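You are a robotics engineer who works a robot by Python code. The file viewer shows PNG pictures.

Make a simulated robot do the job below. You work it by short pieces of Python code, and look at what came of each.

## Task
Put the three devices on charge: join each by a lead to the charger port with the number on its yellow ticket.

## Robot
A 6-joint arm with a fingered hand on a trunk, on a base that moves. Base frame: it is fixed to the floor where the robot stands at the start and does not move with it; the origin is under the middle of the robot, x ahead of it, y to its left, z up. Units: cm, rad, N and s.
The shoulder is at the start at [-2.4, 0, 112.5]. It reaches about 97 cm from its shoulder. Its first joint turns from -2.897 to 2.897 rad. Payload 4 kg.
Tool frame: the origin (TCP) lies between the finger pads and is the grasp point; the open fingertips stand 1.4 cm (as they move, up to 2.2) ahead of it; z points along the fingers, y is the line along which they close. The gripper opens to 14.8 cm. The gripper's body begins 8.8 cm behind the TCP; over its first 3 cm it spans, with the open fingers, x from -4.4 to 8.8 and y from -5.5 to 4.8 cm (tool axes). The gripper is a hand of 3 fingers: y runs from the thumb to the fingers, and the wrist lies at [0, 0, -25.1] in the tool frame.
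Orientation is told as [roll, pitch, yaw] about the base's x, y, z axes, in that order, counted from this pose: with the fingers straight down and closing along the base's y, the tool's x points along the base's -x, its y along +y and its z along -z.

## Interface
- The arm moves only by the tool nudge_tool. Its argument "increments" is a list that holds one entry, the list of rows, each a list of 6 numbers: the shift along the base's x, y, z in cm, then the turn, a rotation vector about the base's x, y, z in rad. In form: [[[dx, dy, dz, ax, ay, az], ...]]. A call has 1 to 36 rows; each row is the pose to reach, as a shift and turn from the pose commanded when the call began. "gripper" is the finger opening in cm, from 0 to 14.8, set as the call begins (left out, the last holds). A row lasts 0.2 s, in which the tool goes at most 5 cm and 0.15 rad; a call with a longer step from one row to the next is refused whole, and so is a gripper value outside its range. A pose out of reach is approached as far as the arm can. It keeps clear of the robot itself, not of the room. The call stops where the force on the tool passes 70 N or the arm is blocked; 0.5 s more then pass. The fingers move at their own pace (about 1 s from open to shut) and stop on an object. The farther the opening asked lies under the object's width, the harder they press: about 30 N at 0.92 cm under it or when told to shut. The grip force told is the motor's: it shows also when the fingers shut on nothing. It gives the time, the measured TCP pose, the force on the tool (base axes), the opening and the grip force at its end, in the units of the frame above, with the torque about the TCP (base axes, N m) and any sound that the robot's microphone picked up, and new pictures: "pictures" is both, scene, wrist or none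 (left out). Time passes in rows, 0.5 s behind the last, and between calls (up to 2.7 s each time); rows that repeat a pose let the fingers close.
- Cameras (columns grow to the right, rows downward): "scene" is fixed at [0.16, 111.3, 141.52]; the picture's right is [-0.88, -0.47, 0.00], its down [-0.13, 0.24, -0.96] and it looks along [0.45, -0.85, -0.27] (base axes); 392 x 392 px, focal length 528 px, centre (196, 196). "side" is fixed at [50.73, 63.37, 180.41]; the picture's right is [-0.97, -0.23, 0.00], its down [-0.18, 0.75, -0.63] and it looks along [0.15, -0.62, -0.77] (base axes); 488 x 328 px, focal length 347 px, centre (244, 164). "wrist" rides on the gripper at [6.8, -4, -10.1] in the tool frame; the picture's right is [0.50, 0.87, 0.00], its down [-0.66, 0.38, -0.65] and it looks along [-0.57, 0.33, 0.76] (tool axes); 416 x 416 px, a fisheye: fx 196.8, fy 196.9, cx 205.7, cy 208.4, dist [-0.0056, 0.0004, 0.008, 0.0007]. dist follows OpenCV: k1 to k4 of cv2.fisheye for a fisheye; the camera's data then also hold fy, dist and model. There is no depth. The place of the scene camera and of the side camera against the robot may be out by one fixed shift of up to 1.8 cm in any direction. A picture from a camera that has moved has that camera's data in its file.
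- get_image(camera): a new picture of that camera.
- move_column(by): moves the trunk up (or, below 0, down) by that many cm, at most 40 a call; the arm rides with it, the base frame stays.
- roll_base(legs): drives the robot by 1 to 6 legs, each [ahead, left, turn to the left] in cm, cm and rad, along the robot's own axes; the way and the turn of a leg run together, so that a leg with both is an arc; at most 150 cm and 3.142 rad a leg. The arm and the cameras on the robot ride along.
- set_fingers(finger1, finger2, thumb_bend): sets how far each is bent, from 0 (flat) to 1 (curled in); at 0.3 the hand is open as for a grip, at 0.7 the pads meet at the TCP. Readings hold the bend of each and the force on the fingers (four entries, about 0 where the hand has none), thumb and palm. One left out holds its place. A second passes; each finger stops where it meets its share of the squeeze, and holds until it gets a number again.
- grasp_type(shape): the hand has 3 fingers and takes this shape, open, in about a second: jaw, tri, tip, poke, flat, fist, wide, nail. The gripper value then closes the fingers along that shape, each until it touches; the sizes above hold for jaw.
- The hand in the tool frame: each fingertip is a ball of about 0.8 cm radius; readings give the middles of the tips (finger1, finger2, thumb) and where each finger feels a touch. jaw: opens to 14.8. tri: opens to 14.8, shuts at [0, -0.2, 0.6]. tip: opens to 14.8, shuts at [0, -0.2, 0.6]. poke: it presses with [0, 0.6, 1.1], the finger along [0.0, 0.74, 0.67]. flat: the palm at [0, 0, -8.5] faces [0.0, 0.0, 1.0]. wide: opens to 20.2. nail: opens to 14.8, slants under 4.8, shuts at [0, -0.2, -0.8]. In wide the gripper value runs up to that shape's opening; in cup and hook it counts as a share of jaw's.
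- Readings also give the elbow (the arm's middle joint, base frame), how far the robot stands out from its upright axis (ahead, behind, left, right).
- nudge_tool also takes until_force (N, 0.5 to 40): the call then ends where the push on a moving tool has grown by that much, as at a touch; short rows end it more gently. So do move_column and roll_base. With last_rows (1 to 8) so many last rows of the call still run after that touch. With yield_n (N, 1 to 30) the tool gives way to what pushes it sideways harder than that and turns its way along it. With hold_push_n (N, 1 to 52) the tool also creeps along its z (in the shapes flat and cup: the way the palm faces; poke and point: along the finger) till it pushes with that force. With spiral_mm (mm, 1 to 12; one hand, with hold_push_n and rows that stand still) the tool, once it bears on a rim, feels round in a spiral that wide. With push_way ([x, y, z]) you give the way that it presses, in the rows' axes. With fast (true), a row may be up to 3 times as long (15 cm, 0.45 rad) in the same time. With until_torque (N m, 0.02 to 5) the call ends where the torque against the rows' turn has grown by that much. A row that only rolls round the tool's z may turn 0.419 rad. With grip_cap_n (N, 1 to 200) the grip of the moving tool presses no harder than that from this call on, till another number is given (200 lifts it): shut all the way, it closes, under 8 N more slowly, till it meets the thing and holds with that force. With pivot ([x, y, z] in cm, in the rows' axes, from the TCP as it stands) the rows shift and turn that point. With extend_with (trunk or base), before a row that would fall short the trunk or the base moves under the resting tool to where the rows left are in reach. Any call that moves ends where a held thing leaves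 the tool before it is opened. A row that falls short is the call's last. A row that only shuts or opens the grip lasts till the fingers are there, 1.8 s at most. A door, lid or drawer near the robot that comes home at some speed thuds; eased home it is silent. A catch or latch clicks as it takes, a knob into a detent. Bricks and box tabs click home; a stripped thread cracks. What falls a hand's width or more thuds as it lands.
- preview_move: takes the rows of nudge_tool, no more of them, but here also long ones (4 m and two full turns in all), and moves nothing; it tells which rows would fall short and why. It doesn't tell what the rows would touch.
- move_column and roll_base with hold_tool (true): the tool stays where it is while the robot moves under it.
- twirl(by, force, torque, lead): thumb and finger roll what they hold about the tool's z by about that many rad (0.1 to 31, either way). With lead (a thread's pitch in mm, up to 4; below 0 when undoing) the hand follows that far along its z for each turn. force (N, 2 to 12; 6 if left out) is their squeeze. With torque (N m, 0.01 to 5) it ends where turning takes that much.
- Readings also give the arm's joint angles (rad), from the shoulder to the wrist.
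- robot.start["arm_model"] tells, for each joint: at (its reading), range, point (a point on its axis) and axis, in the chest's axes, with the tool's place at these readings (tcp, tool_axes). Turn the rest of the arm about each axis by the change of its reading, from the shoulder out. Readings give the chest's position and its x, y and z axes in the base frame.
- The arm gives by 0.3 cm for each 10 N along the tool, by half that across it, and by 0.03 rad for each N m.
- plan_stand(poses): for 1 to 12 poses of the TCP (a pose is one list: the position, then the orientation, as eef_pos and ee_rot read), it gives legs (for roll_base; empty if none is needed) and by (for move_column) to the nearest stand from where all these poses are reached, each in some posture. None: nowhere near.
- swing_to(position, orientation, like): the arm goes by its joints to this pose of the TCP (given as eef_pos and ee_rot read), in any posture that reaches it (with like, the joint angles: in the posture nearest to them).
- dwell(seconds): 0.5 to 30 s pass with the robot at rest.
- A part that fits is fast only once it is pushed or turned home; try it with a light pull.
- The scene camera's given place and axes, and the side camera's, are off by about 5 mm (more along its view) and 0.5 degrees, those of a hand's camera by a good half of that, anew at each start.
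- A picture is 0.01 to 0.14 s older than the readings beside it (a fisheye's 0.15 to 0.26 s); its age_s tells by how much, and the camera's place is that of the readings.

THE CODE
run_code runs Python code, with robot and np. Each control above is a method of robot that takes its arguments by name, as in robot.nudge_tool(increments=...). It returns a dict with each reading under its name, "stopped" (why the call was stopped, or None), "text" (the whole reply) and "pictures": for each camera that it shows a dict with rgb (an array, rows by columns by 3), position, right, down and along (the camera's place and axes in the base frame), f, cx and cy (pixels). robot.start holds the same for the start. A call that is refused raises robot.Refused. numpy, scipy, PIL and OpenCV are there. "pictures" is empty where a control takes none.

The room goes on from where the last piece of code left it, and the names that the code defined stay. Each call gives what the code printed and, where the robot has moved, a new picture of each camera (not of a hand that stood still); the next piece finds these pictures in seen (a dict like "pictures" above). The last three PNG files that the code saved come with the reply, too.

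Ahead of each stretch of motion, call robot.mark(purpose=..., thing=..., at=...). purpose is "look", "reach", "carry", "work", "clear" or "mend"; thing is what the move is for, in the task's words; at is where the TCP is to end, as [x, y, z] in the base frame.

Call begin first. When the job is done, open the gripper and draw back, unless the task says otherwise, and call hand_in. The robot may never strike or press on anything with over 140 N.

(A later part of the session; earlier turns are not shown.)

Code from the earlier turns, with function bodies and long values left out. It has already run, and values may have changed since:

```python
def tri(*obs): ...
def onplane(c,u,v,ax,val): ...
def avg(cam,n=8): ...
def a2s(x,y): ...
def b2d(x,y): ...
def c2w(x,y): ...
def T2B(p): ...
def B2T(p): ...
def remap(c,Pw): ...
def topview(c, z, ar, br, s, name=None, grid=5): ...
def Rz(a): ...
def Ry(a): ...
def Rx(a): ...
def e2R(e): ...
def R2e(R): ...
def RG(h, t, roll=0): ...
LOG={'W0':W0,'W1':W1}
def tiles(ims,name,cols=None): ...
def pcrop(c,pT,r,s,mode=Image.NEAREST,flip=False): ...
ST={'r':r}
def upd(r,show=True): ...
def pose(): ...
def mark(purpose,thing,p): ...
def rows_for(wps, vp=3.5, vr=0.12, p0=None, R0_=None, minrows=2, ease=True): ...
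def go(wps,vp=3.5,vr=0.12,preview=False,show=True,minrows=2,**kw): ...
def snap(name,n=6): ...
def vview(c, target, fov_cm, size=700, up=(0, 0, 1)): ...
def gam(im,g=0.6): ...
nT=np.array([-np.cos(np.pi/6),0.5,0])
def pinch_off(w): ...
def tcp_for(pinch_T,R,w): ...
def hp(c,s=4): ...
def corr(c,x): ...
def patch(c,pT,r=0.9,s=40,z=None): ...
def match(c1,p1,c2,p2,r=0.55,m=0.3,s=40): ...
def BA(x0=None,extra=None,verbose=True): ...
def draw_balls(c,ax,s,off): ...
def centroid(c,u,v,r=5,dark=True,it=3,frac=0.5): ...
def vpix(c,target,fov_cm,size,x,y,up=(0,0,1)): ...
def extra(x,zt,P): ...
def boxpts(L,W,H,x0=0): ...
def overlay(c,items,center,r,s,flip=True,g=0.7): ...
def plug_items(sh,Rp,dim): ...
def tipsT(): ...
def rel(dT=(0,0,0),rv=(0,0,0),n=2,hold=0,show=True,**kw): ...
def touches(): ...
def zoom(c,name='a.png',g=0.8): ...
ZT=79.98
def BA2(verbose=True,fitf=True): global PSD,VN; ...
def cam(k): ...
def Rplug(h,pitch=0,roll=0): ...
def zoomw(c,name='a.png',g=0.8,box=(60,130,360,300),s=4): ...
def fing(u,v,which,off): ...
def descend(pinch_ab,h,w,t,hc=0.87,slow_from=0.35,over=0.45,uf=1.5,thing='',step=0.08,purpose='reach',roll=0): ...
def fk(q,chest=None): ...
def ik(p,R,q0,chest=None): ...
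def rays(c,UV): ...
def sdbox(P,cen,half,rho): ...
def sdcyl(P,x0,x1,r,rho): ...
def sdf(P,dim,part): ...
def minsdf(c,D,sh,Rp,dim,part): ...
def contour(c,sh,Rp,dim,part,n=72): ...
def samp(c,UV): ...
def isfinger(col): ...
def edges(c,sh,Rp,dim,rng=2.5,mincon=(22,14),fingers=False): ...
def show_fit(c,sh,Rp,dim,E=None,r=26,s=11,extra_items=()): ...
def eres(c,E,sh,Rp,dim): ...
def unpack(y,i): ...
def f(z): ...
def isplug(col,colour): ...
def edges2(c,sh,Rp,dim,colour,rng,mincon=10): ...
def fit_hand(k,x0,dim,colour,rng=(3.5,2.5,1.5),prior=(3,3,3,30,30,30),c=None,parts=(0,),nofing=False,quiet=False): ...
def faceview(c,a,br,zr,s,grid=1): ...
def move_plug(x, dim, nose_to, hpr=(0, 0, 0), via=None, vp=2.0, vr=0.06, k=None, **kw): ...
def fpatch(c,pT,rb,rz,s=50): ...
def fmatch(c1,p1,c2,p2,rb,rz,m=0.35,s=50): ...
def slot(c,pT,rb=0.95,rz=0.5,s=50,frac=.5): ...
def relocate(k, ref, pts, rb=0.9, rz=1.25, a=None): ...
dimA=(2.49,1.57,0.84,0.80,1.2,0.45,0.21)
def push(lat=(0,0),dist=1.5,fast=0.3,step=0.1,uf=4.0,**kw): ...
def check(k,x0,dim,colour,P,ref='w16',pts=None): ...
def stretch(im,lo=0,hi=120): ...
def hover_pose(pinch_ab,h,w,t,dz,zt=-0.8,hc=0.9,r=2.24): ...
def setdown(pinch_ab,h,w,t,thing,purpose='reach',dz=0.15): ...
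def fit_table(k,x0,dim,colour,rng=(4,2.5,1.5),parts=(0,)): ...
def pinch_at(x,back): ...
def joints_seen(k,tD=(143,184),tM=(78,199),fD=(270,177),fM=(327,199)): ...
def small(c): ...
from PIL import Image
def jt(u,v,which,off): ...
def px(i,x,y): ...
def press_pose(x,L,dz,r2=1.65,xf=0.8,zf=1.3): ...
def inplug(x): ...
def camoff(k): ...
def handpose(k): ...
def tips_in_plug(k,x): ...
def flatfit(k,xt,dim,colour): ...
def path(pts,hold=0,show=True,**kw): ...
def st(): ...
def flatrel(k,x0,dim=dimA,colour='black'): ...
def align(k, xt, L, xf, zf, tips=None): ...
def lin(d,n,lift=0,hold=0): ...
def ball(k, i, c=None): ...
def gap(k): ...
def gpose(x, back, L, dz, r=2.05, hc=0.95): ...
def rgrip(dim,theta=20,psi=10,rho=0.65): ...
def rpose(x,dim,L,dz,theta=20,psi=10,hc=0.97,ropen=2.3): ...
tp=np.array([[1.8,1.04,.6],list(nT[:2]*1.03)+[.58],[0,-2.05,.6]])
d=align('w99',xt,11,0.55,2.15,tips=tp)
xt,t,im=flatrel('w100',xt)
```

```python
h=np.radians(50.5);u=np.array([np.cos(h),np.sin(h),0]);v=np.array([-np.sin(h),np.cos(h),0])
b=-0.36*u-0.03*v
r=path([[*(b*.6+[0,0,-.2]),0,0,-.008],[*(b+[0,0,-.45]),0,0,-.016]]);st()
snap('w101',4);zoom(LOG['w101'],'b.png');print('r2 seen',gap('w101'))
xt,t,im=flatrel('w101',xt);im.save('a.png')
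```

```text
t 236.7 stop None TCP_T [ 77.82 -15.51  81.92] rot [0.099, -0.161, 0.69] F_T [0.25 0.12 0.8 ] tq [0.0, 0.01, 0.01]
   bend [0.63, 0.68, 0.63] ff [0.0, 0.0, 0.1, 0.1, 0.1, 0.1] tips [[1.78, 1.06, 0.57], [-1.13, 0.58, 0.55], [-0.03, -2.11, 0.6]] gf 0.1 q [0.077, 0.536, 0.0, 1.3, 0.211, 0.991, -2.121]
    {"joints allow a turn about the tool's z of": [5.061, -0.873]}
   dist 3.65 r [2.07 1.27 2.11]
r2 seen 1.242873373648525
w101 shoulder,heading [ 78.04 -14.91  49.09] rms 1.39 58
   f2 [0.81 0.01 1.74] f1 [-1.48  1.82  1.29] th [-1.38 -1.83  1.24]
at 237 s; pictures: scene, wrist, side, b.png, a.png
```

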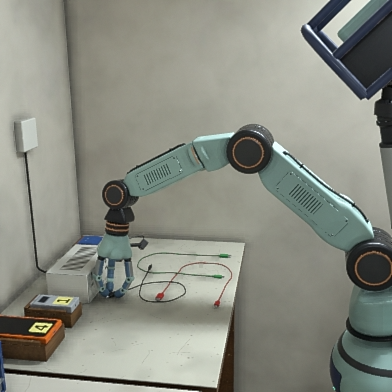

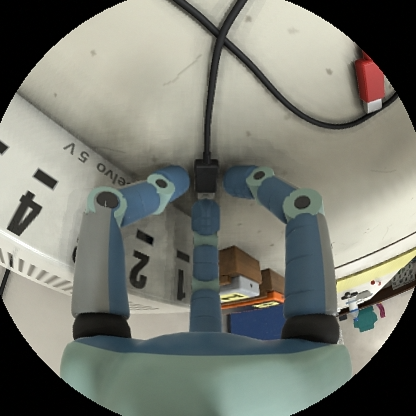

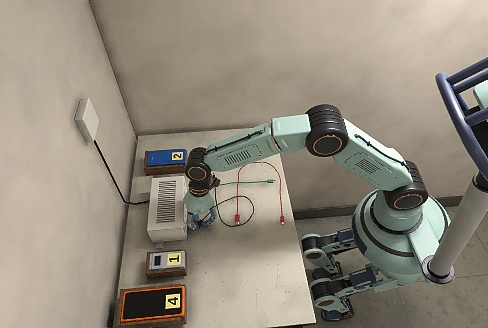

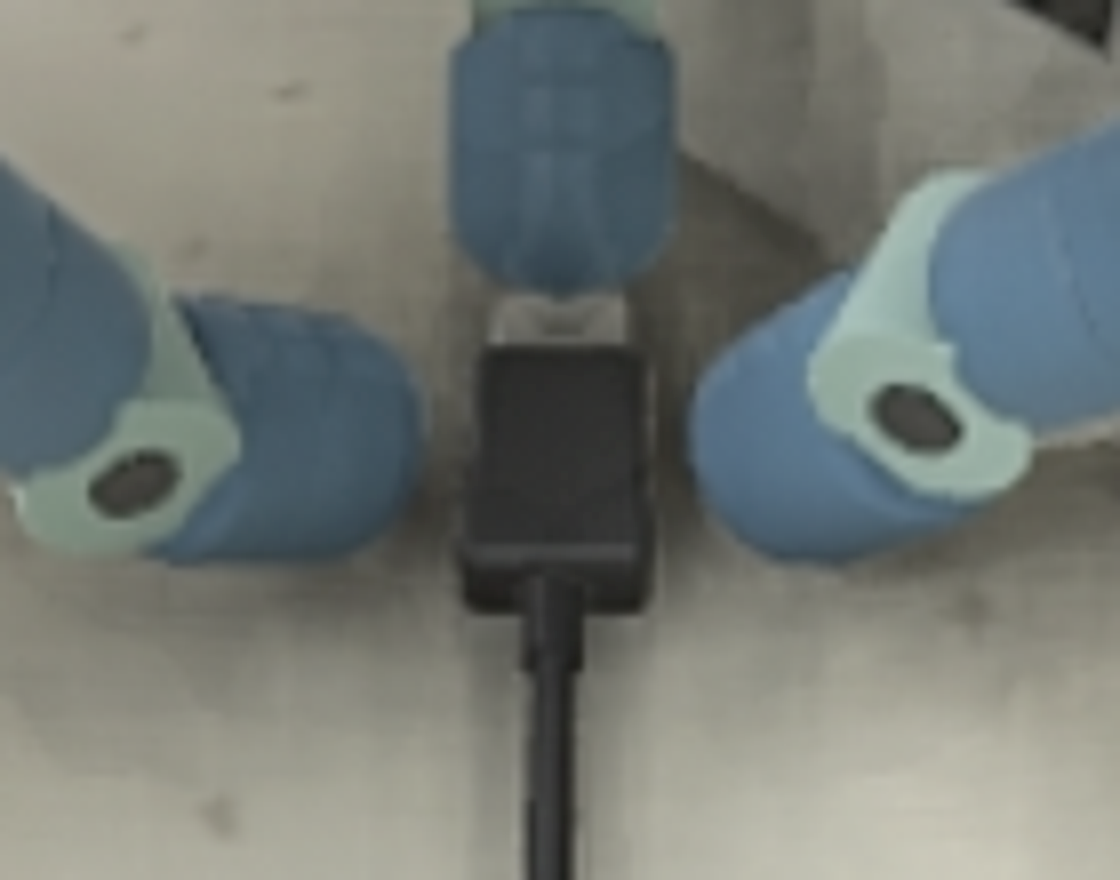

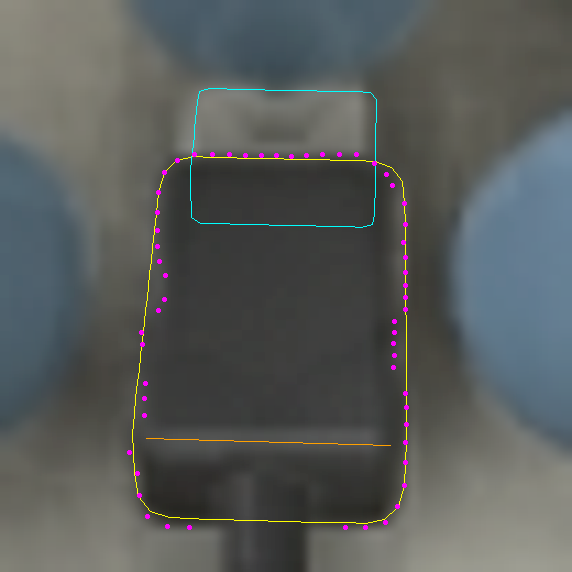

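```python
r=rel(-0.14*u+[0,0,-0.08],n=1,hold=5,hold_push_n=1.5,push_way=[0,0,-1],grip_cap_n=12);st();print(tipsT(),touches())
snap('w102',4);zoom(LOG['w102'],'b.png');print('r2 seen',gap('w102'))
```

```text
t 238.4 stop None TCP_T [ 77.58 -15.51  81.87] rot [0.099, -0.161, 0.69] F_T [0.29 0.22 0.1 ] tq [0.01, 0.02, 0.01]
   bend [0.63, 0.68, 0.63] ff [0.0, 0.0, 0.1, 0.1, 0.1, 0.0] tips [[1.78, 1.06, 0.57], [-1.04, 0.58, 0.5], [-0.03, -2.11, 0.6]] gf 0.1 q [0.077, 0.534, 0.0, 1.307, 0.211, 0.986, -2.124]
    {'mean force': [0.54, 0.49, 1.77], "joints allow a turn about the tool's z of": [5.061, -0.873]}
   dist 3.65 r [2.07 1.19 2.11]
[[ 75.61 -15.06  81.13]
 [ 78.38 -14.54  81.6 ]
 [ 78.44 -17.37  81.08]] []
r2 seen 1.087356817637191
at 238 s; pictures: scene, wrist, side, b.png
```

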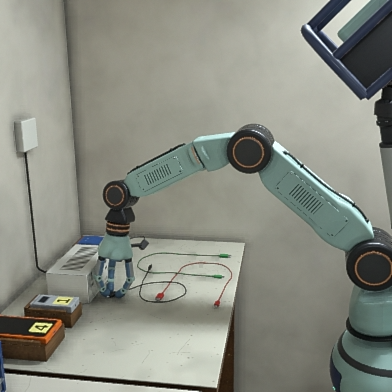

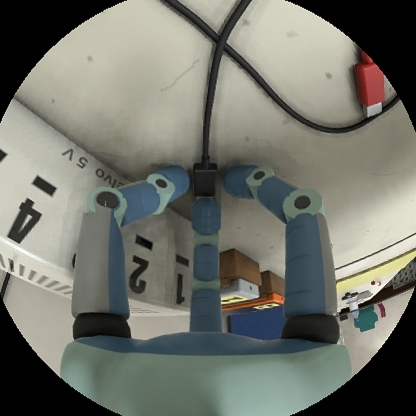

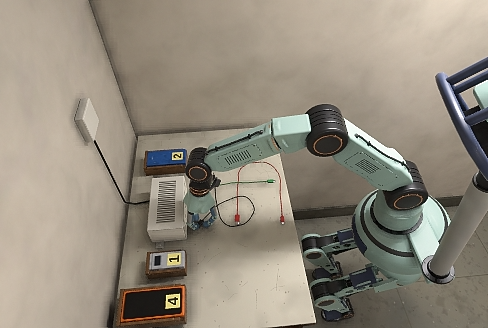

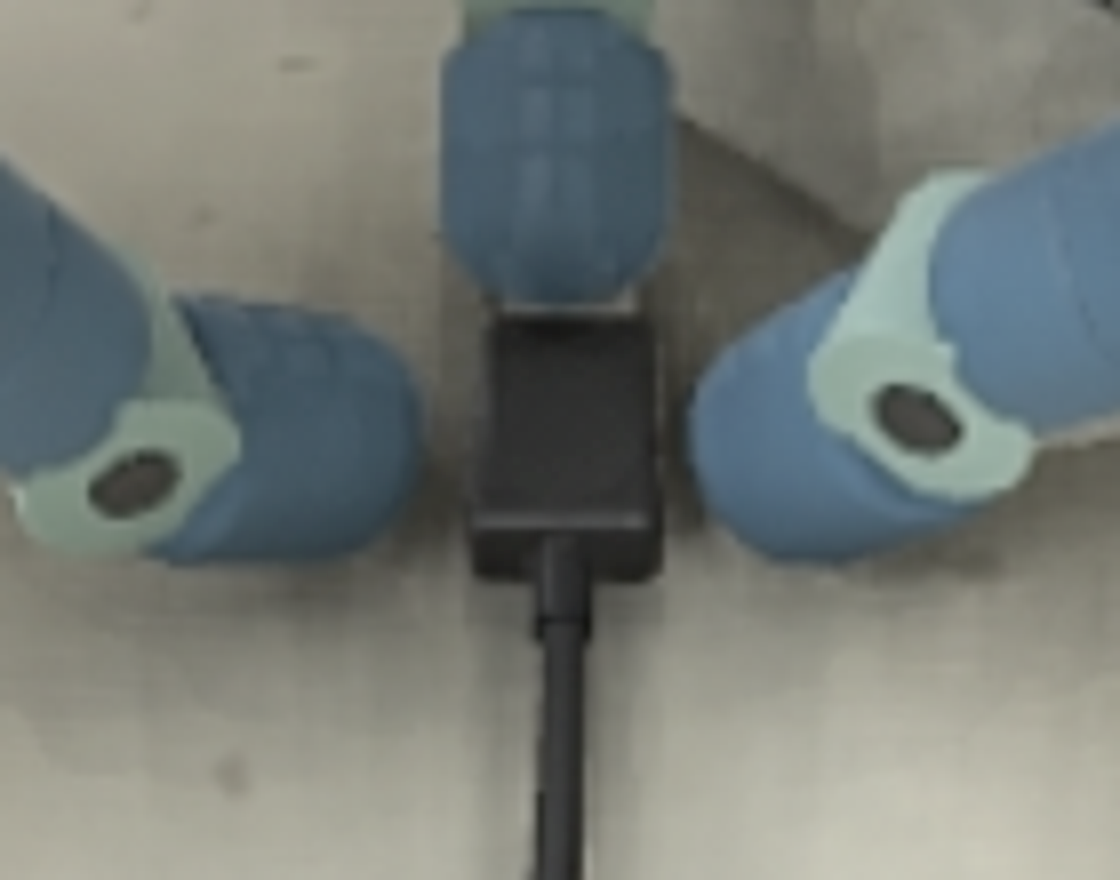

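```python
r=rel(0.18*u-0.08*v+[0,0,-0.1],n=3,hold=3,hold_push_n=2,push_way=[0,0,-1]);st();print(tipsT(),touches())
snap('w103',4);zoom(LOG['w103'],'b.png');print('r2 seen',gap('w103'))
```

```text
t 240.1 stop None TCP_T [ 77.91 -15.42  81.85] rot [0.098, -0.164, 0.689] F_T [0.51 0.25 1.8 ] tq [-0.01, -0.05, 0.03]
   bend [0.63, 0.67, 0.63] ff [0.1, 0.4, 0.1, 0.1, 2.0, 0.1] tips [[1.78, 1.06, 0.57], [-1.11, 0.63, 0.57], [-0.03, -2.11, 0.6]] gf 1.3 q [0.075, 0.539, 0.0, 1.299, 0.209, 0.986, -2.122]
    {'mean force': [0.07, 0.84, 2.66], 'touch': [None, [-0.79, 0.98, 1.44], [0.49, -2.13, 1.48]], "joints allow a turn about the tool's z of": [5.061, -0.873]}
   dist 3.65 r [2.07 1.28 2.11] n2 [ 0.52 -0.02  0.88]
[[ 75.95 -14.97  81.1 ]
 [ 78.78 -14.37  81.53]
 [ 78.78 -17.28  81.06]] [None, [78.46, -14.03, 80.66], [78.41, -17.35, 80.11]]
r2 seen 1.3263712934117913
at 240 s; pictures: scene, wrist, side, b.png
```

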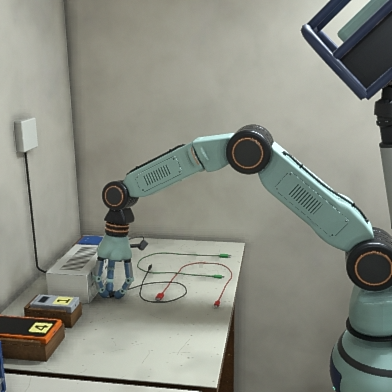

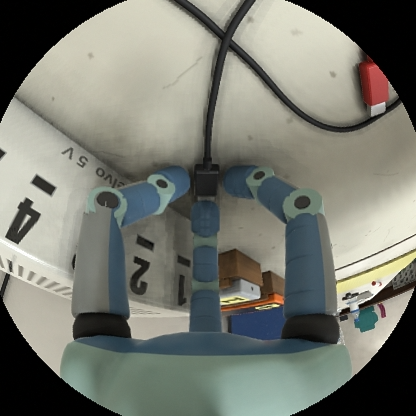

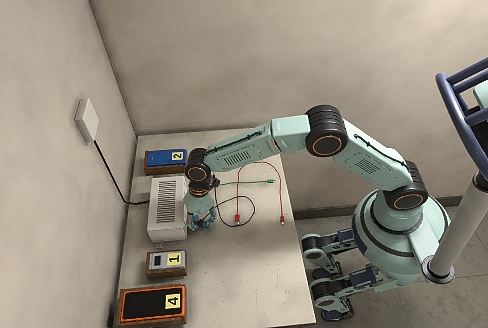

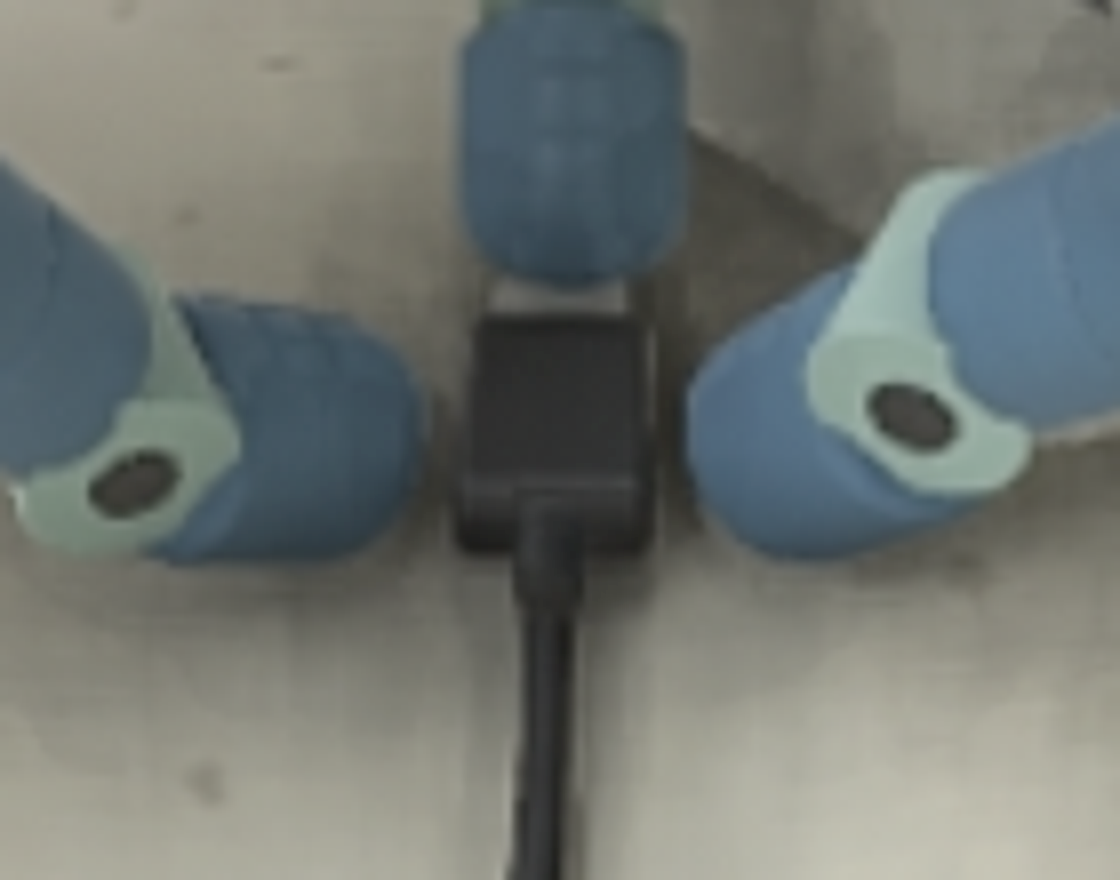

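```python
p,R=pose();piv=R@np.array([-0.95,0.6,1.45]);rv=v*np.radians(2.5)
r=path([[0,0,-.01,*(rv*.5)],[0,0,-.03,*rv]],pivot=piv.round(3).tolist());st();print(tipsT(),touches())
snap('w104',3);zoom(LOG['w104'],'b.png');print('r2 seen',gap('w104'))
```

```text
t 241.7 stop None TCP_T [ 77.89 -15.41  81.86] rot [0.078, -0.128, 0.693] F_T [0.29 0.22 0.  ] tq [0.02, 0.03, 0.01]
   bend [0.63, 0.68, 0.63] ff [0.0, 0.0, 0.0, 0.1, 0.2, 0.0] tips [[1.78, 1.06, 0.57], [-1.04, 0.57, 0.53], [-0.03, -2.11, 0.6]] gf 0.0 q [0.061, 0.555, 0.0, 1.267, 0.161, 1.025, -2.079]
    {"joints allow a turn about the tool's z of": [5.061, -0.873]}
   dist 3.65 r [2.07 1.19 2.11]
[[ 75.9  -14.98  81.15]
 [ 78.7  -14.45  81.51]
 [ 78.73 -17.29  81.11]] []
r2 seen 1.101606586559857
at 242 s; pictures: scene, wrist, side, b.png
```

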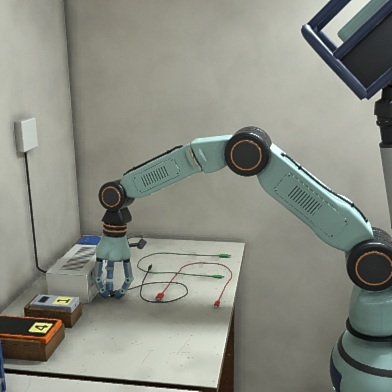

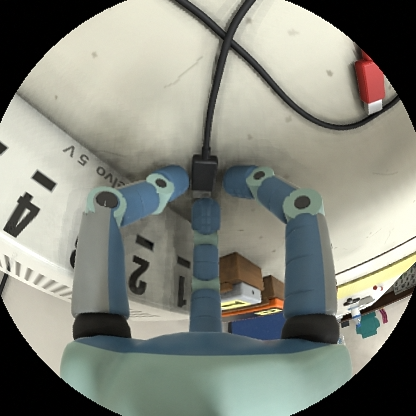

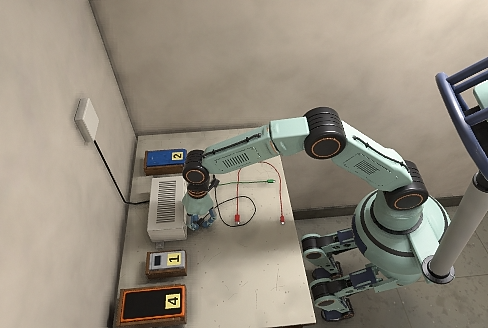

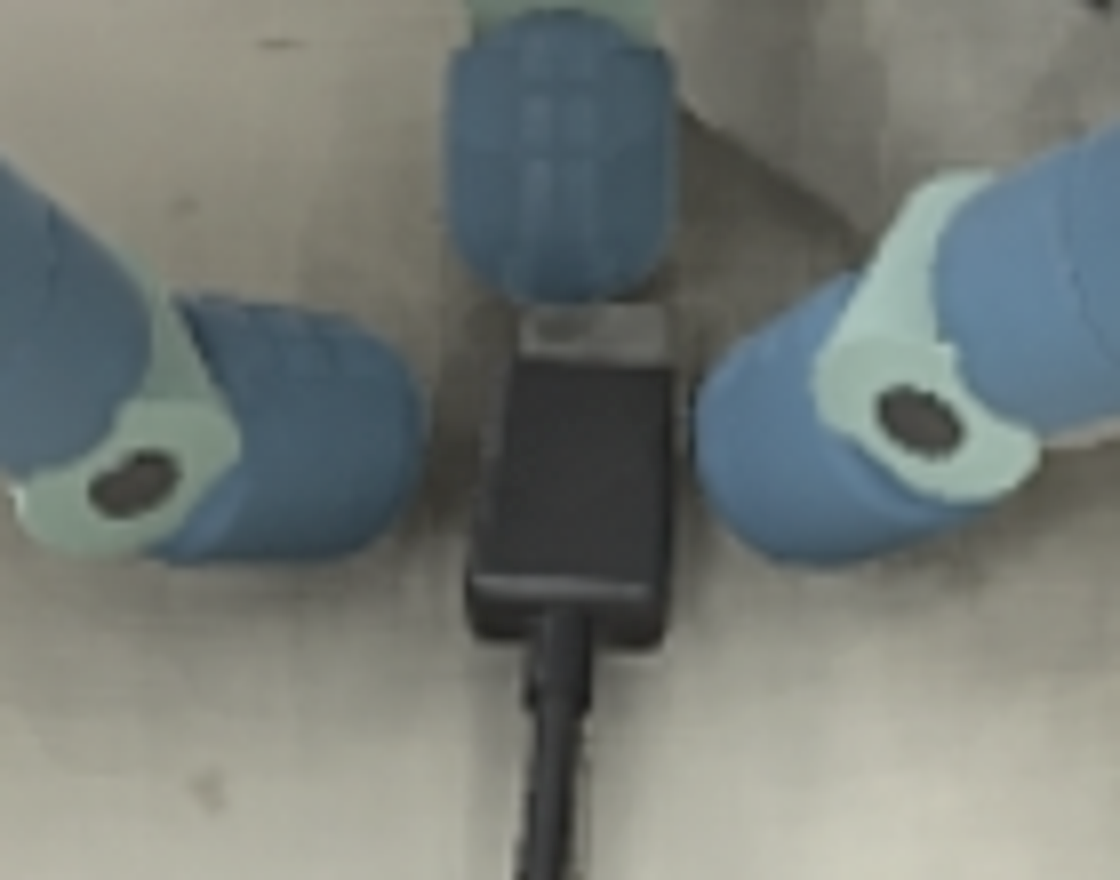

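```python
def guess(k,uv_front,uv_rear,z=0.6):
    c=cam(k);q=B2T(onplane(c,*uv_front,2,ZT+.84));q2=B2T(onplane(c,*uv_rear,2,ZT+.84));return [q[0],q[1],np.degrees(np.arctan2(q[1]-q2[1],q[0]-q2[0]))],np.linalg.norm(q-q2)
g=LOG['w104']['rgb'].astype(float)
im=Image.fromarray(np.clip((g/255)**0.6*255,0,255).astype(np.uint8)).crop((180,140,232,205)).resize((832,1040),Image.BICUBIC).rotate(180);im.save('a.png')
for k,x0 in (('w104',[78.0,-15.2,46]),('w100',[78.17,-14.9,50]),('w95',[77.56,-14.92,62])):
    for pit in (0,5):
        xx,im,nose=fit_hand(k,[x0[0],x0[1],ZT+.42+pit*.04,x0[2],pit,0],dimA,'black')
    if k=='w104':im.save('b.png')
    if k=='w100':im.save('c.png')
```

```text
w104 shoulder [ 77.92 -15.57  80.58] h,pitch,roll [47.36  2.84  1.54] sd [0.03 0.03 0.03 0.45 0.98 1.36] nose [ 78.46 -14.98  80.62] rms 1.29 56
w104 shoulder [ 78.15 -15.33  80.12] h,pitch,roll [ 47.17 -14.67   0.82] sd [0.04 0.05 0.06 0.49 0.75 1.22] nose [ 78.67 -14.76  79.92] rms 1.51 54
w100 shoulder [ 78.34 -14.7   80.23] h,pitch,roll [50.16  7.86  0.34] sd [0.04 0.05 0.05 0.52 1.72 1.63] nose [ 78.85 -14.1   80.34] rms 1.07 62
w100 shoulder [ 78.32 -14.73  80.25] h,pitch,roll [49.97  7.19 -0.06] sd [0.04 0.05 0.05 0.5  1.59 1.58] nose [ 78.83 -14.12  80.35] rms 1.06 61
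w95 shoulder [ 77.84 -14.39  80.01] h,pitch,roll [63.33 11.36  1.05] sd [0.03 0.06 0.05 0.59 1.43 1.53] nose [ 78.19 -13.69  80.17] rms 1.31 65
w95 shoulder [ 77.84 -14.39  80.01] h,pitch,roll [63.33 11.36  1.05] sd [0.03 0.06 0.05 0.59 1.43 1.53] nose [ 78.19 -13.69  80.17] rms 1.31 65
at 242 s; pictures: a.png, b.png, c.png
```

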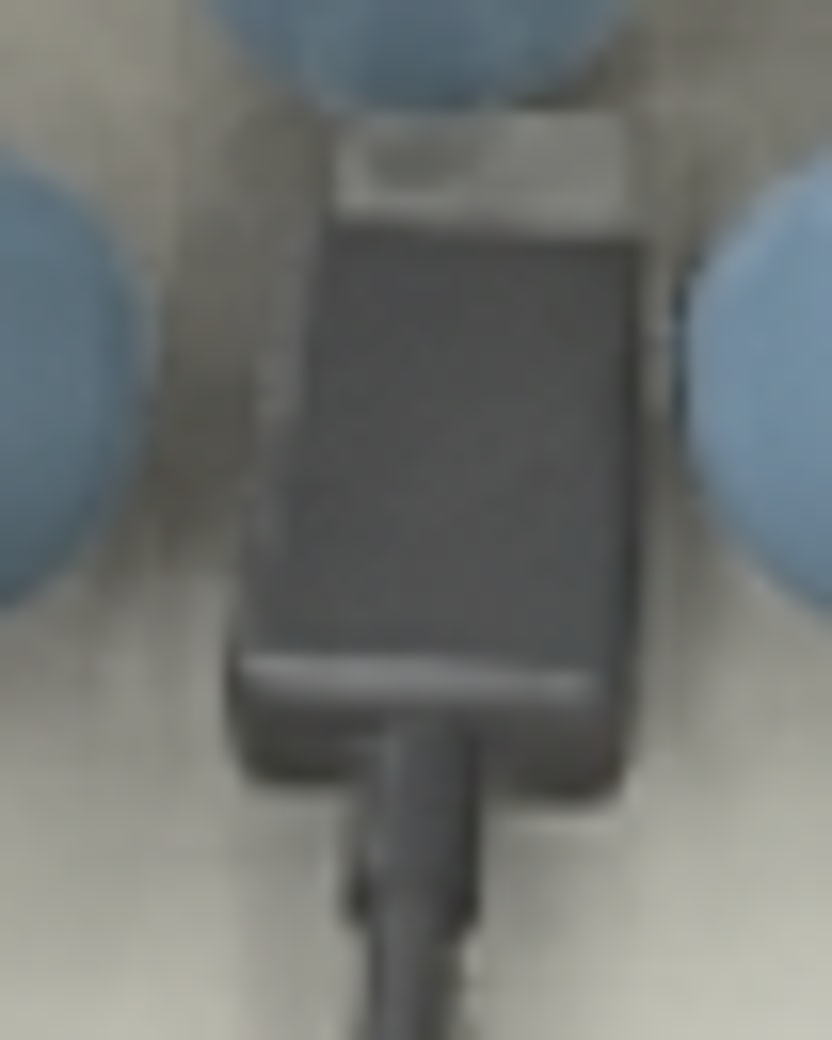

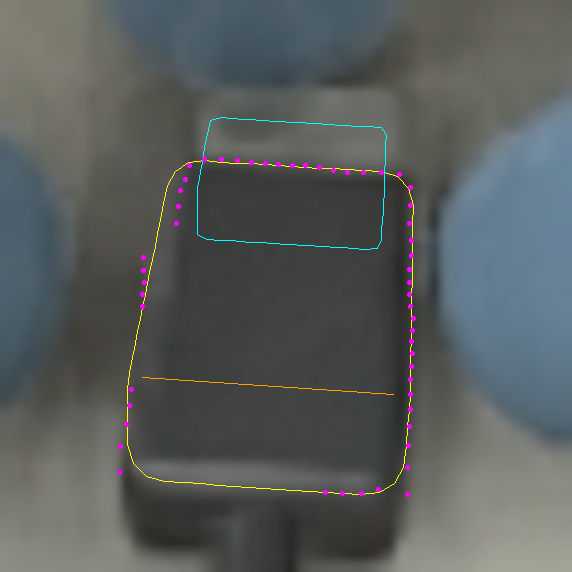

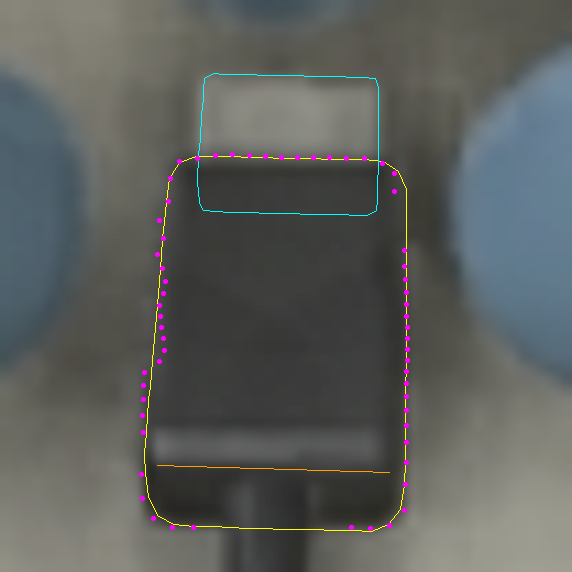

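```python
def corners(k,rear=None):
    pass
xt,t,im=flatrel('w104',[78.0,-15.45,47]);im.save('a.png')
tp=np.array(ST['r']['fingertips']);tp[1,:2]=nT[:2]*1.1
d=align('w104',xt,11.5,0.5,1.8,tips=tp);print(B2T(d[:3]),np.degrees(B2T(d[3:])))
r=upd(robot.nudge_tool(increments=[lin(d,3,0.2)]));st()
snap('w105',4);zoom(LOG['w105'],'b.png');print('r2 seen',gap('w105'))
xt,t,im=flatrel('w105',xt);im.save('c.png')
```

```text
w104 shoulder,heading [ 78.09 -15.57  43.56] rms 1.31 51
   f2 [1.13 0.47 1.5 ] f1 [-1.25  2.01  1.14] th [-0.8  -1.61  1.09]
[-0.18 -0.64  0.25] [ 1.88 -2.05 -7.38]
t 242.5 stop None TCP_T [ 77.64 -15.89  82.19] rot [0.095, -0.163, 0.56] F_T [ 0.7   0.18 -0.3 ] tq [0.01, 0.0, -0.03]
   bend [0.63, 0.68, 0.63] ff [0.1, 0.0, 0.0, 0.0, 0.1, 0.0] tips [[1.78, 1.06, 0.57], [-1.04, 0.57, 0.53], [-0.03, -2.11, 0.6]] gf 0.1 q [0.077, 0.517, 0.0, 1.332, 0.194, 0.956, -1.99]
    {"joints allow a turn about the tool's z of": [4.887, -0.873]}
   dist 3.65 r [2.07 1.19 2.11]
r2 seen 1.1134245118152097
w105 shoulder,heading [ 78.   -15.57  45.6 ] rms 1.07 62
   f2 [ 0.76 -0.05  1.81] f1 [-1.31  1.87  1.36] th [-1.46 -1.78  1.32]
at 243 s; pictures: scene, wrist, side, a.png, b.png, c.png
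```

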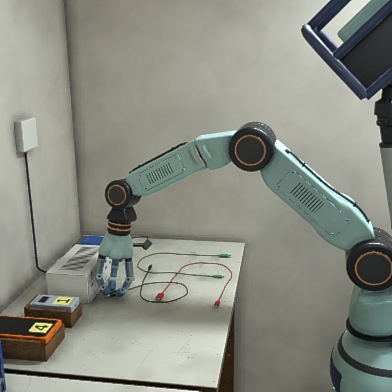

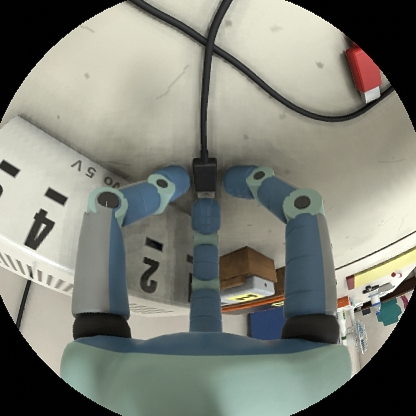

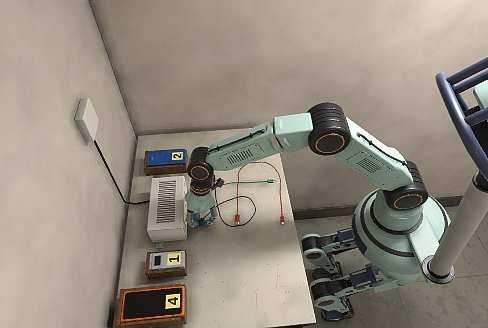

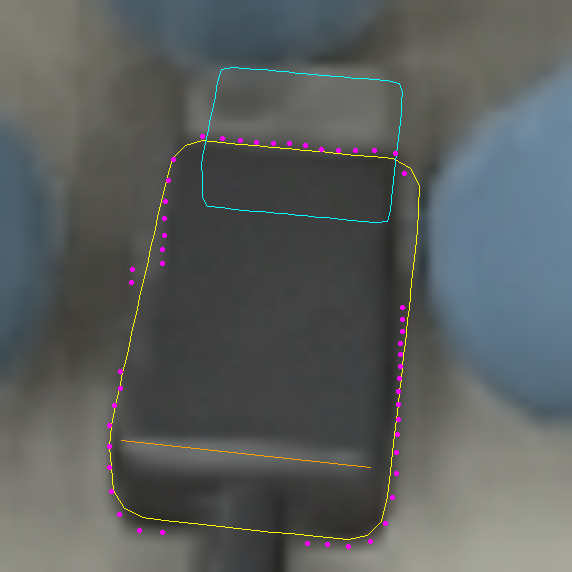

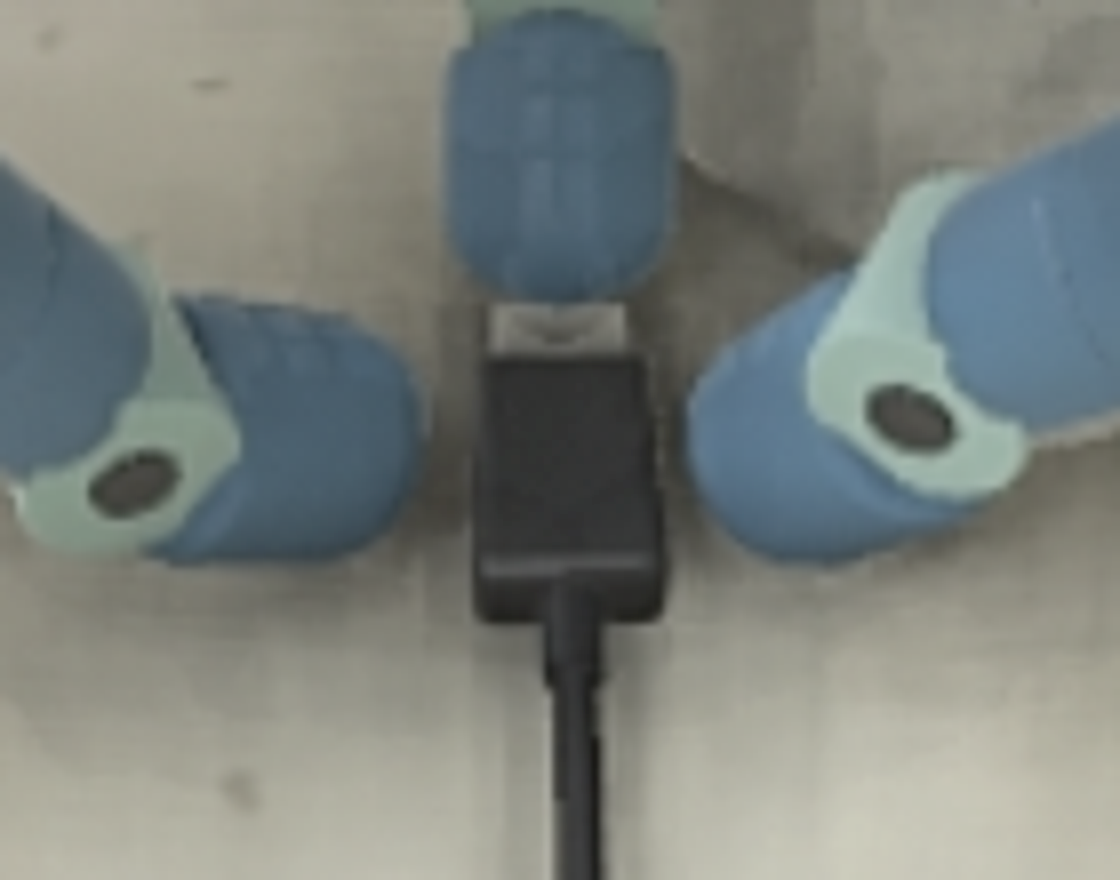

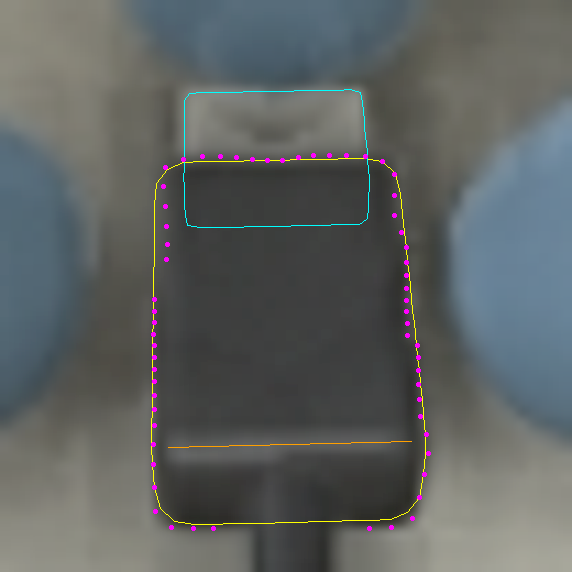

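```python
h=np.radians(45);u=np.array([np.cos(h),np.sin(h),0]);v=np.array([-np.sin(h),np.cos(h),0])
r=path([[*(-0.13*u+[0,0,-0.12]),0,0,.02]],show=False);print(r['stopped'])
r=rel((0,0,-0.05),n=1,hold=4,hold_push_n=1.5,push_way=[0,0,-1]);st();print(tipsT(),touches())
snap('w106',3);zoom(LOG['w106'],'b.png');print('r2 seen',gap('w106'))
```

```text
None
t 244.7 stop None TCP_T [ 77.62 -16.01  81.75] rot [0.097, -0.172, 0.577] F_T [ 0.47 -0.16  0.3 ] tq [0.02, -0.02, -0.02]
   bend [0.63, 0.69, 0.62] ff [0.0, 0.7, 0.0, 0.0, 0.0, 0.0] tips [[1.78, 1.06, 0.57], [-0.91, 0.55, 0.51], [-0.04, -2.03, 0.52]] gf 0.6 q [0.082, 0.517, 0.0, 1.346, 0.204, 0.939, -2.019]
    {'mean force': [0.29, 0.48, 1.68], 'touch': [None, [-0.79, 0.17, 1.42], None], "joints allow a turn about the tool's z of": [4.887, -0.873]}
   dist 3.59 r [2.07 1.06 2.03]
[[ 75.73 -15.34  80.99]
 [ 78.43 -15.2   81.46]
 [ 78.26 -17.89  81.05]] [None, [78.54, -15.47, 80.51], None]
r2 seen 0.9915025161754133
at 245 s; pictures: scene, wrist, side, b.png
```

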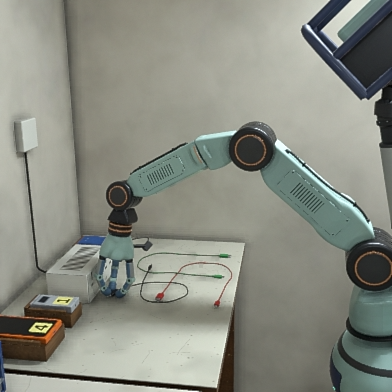

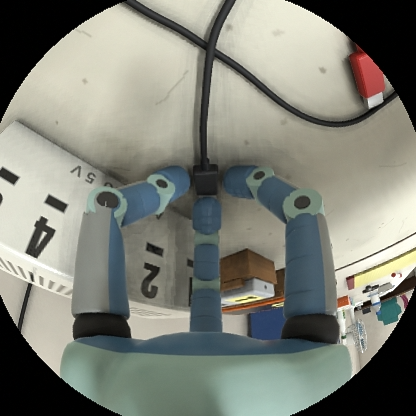

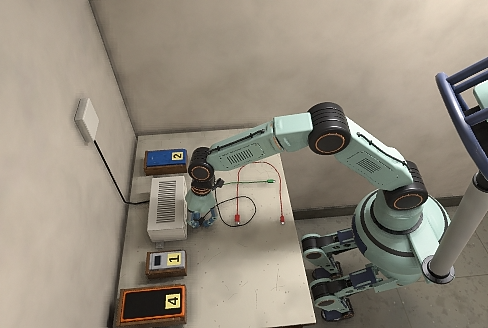

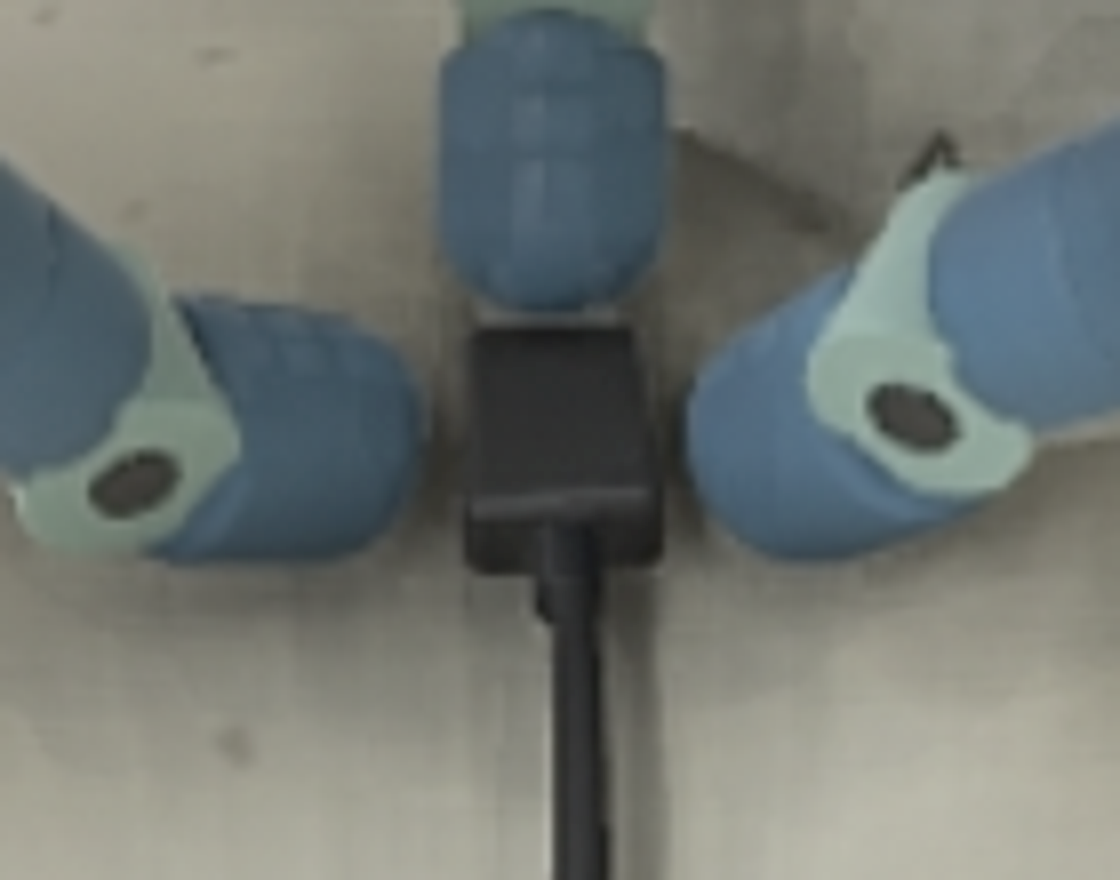

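```python
st()
```

```text
   dist 3.59 r [2.07 1.06 2.03]
at 245 s; pictures: none, as the robot has not moved
```

```python
print(ST['r']['text'])
c=snap('w107',4)
from PIL import Image
Image.fromarray(np.clip(c['rgb'],0,255).astype(np.uint8)).resize((1040,1040),Image.BICUBIC).save('a.png')
zoom(c,'b.png')
s=avg('side',3);Image.fromarray(np.clip(s['rgb'],0,255).astype(np.uint8)).resize((976,656),Image.BICUBIC).save('c.png')
print(tipsT())
```

```text
t: 244.7
eef_pos: [78.6, 10.2, 81.75]
ee_rot: [0.097, -0.172, 0.577]
contact_force: [0.5, 0.0, 0.3]
mean force: [0.29, 0.48, 1.68]
wrist_torque: [0.02, -0.02, -0.02]
gripper_width: 2.15
gripper_force: 0.6
shape: fingers
bend: [0.63, 0.69, 0.62]
finger forces: [0.0, 0.7, 0.0, 0.0, 0.0, 0.0]
fingertips: [[1.78, 1.06, 0.57], [-0.91, 0.55, 0.51], [-0.04, -2.03, 0.52]]
touch: [-, [-0.79, 0.17, 1.42], -]
joint angles: [0.082, 0.517, 0.0, 1.346, 0.204, 0.939, -2.019]
elbow: [45.05, -2.0, 119.81]
joints allow a turn about the tool's z of: [4.887, -0.873]
trunk travel left (down, up): [-9.7, 22.0]
robot x, y, heading: [21.29, -8.08, 0.327]
stands out: [64.2, 31.7, 34.8, 26.0]
chest position: [15.49, -10.06, 95.2]
chest axes: [[0.9245, 0.3135, -0.217], [-0.3211, 0.947, 0.0], [0.2055, 0.0697, 0.9762]]
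[[ 75.73 -15.34  80.99]
 [ 78.43 -15.2   81.46]
 [ 78.26 -17.89  81.05]]
at 245 s; pictures: a.png, b.png, c.png
```

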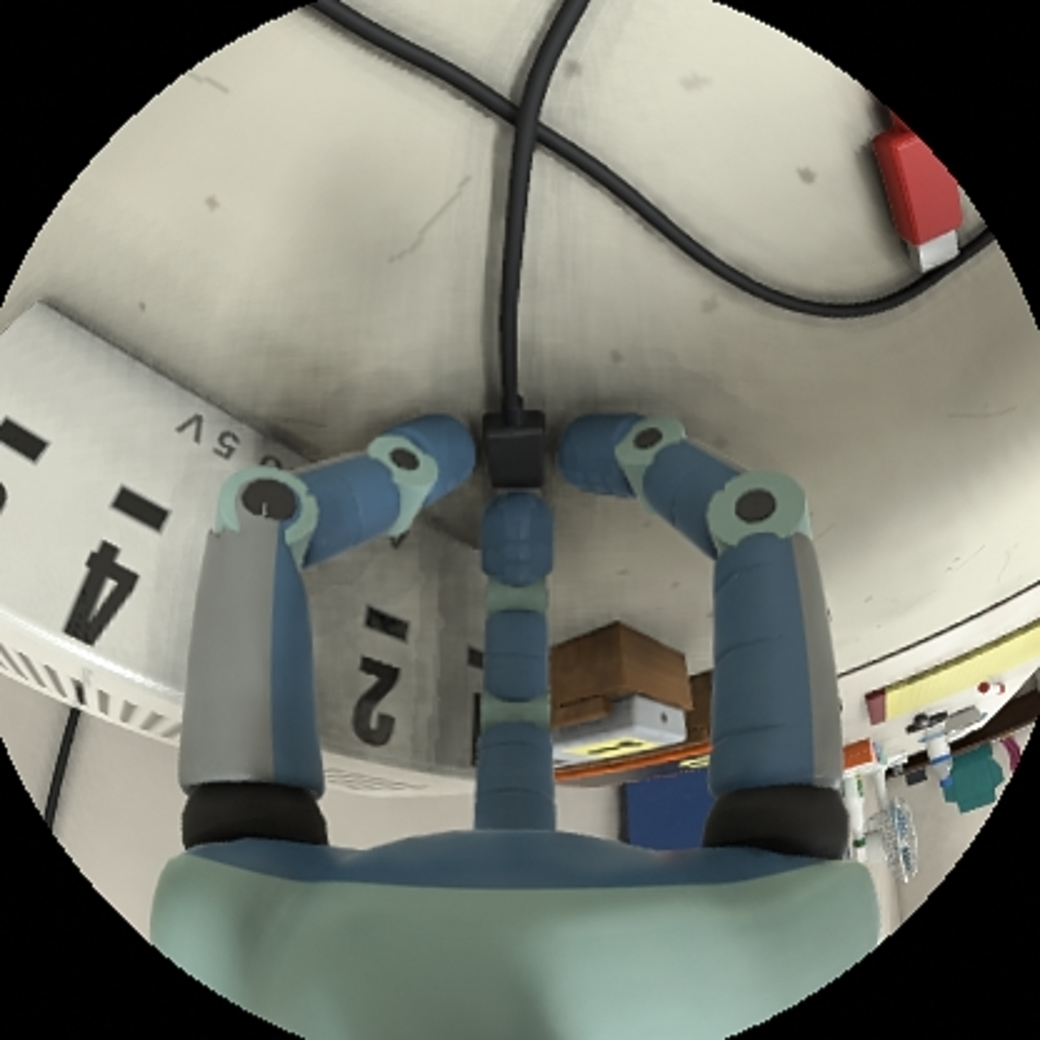

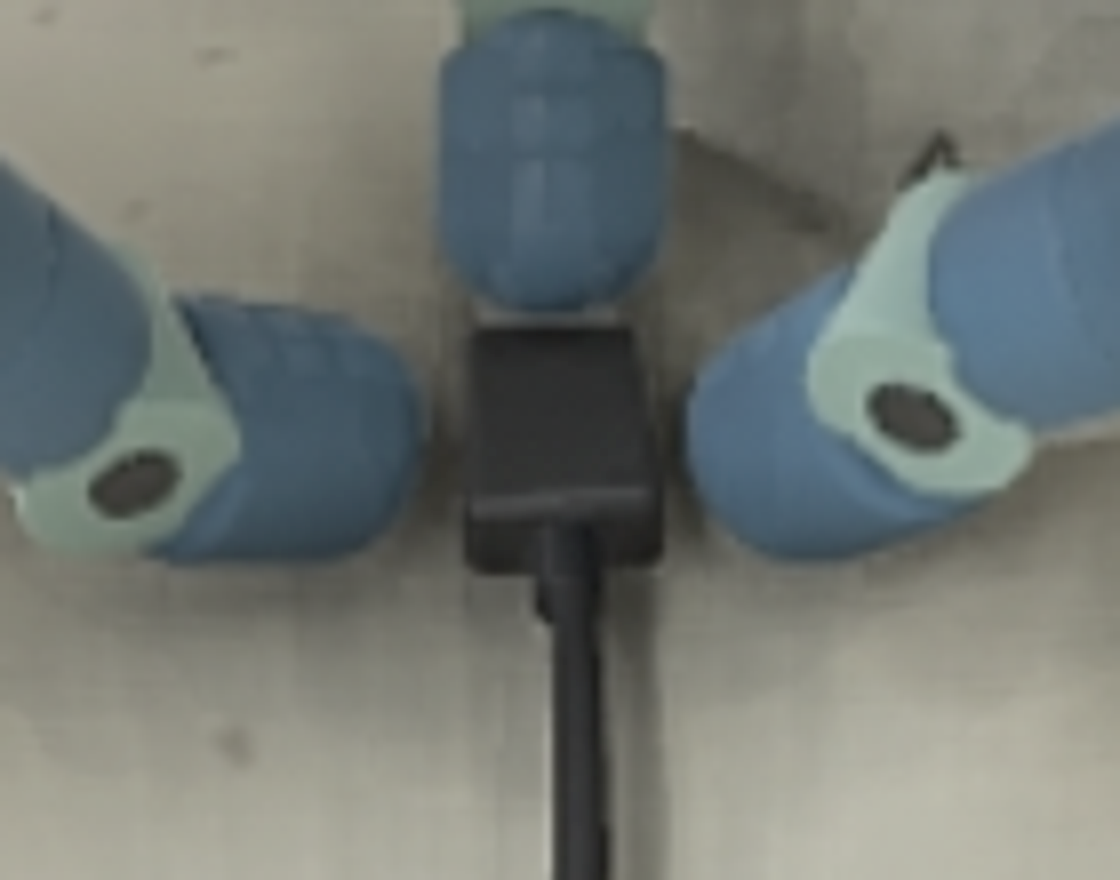

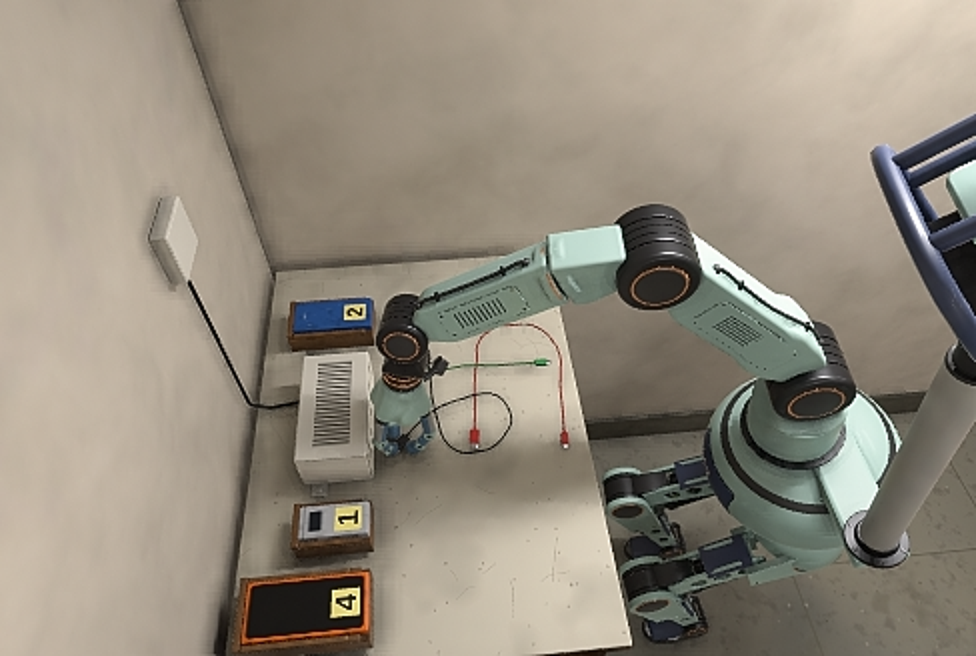

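```python
mark('reach','black lead, USB plug',pose()[0])
r=upd(robot.set_fingers(finger1=0.69,thumb_bend=0.687));st();print(tipsT(),touches())
c=snap('w108',4);zoom(c,'b.png')
```

```text
t 246.0 stop None TCP_T [ 77.6  -16.18  82.03] rot [0.096, -0.172, 0.577] F_T [ 0.01 -1.8   5.6 ] tq [-0.05, 0.08, 0.01]
   bend [0.64, 0.68, 0.68] ff [6.8, 0.0, 0.0, 0.1, 6.4, 0.0] tips [[1.43, 1.09, 0.93], [-1.12, 0.57, 0.61], [0.01, -0.79, 0.28]] gf 6.7 q [0.082, 0.513, 0.0, 1.342, 0.201, 0.942, -2.018]
    {'mean force': [0.63, -1.35, 4.0], 'touch': [[1.32, 0.61, 1.35], None, [0.37, -0.78, 1.16]]}
   dist 2.44 r [1.8  1.26 0.79] n0 [-0.11 -0.48  0.42] n2 [0.36 0.01 0.88]
[[ 76.08 -15.35  80.98]
 [ 78.61 -15.29  81.68]
 [ 77.83 -16.91  81.68]] [[76.37, -15.73, 80.54], None, [77.61, -16.87, 80.76]]
at 246 s; pictures: scene, wrist, side, b.png
```

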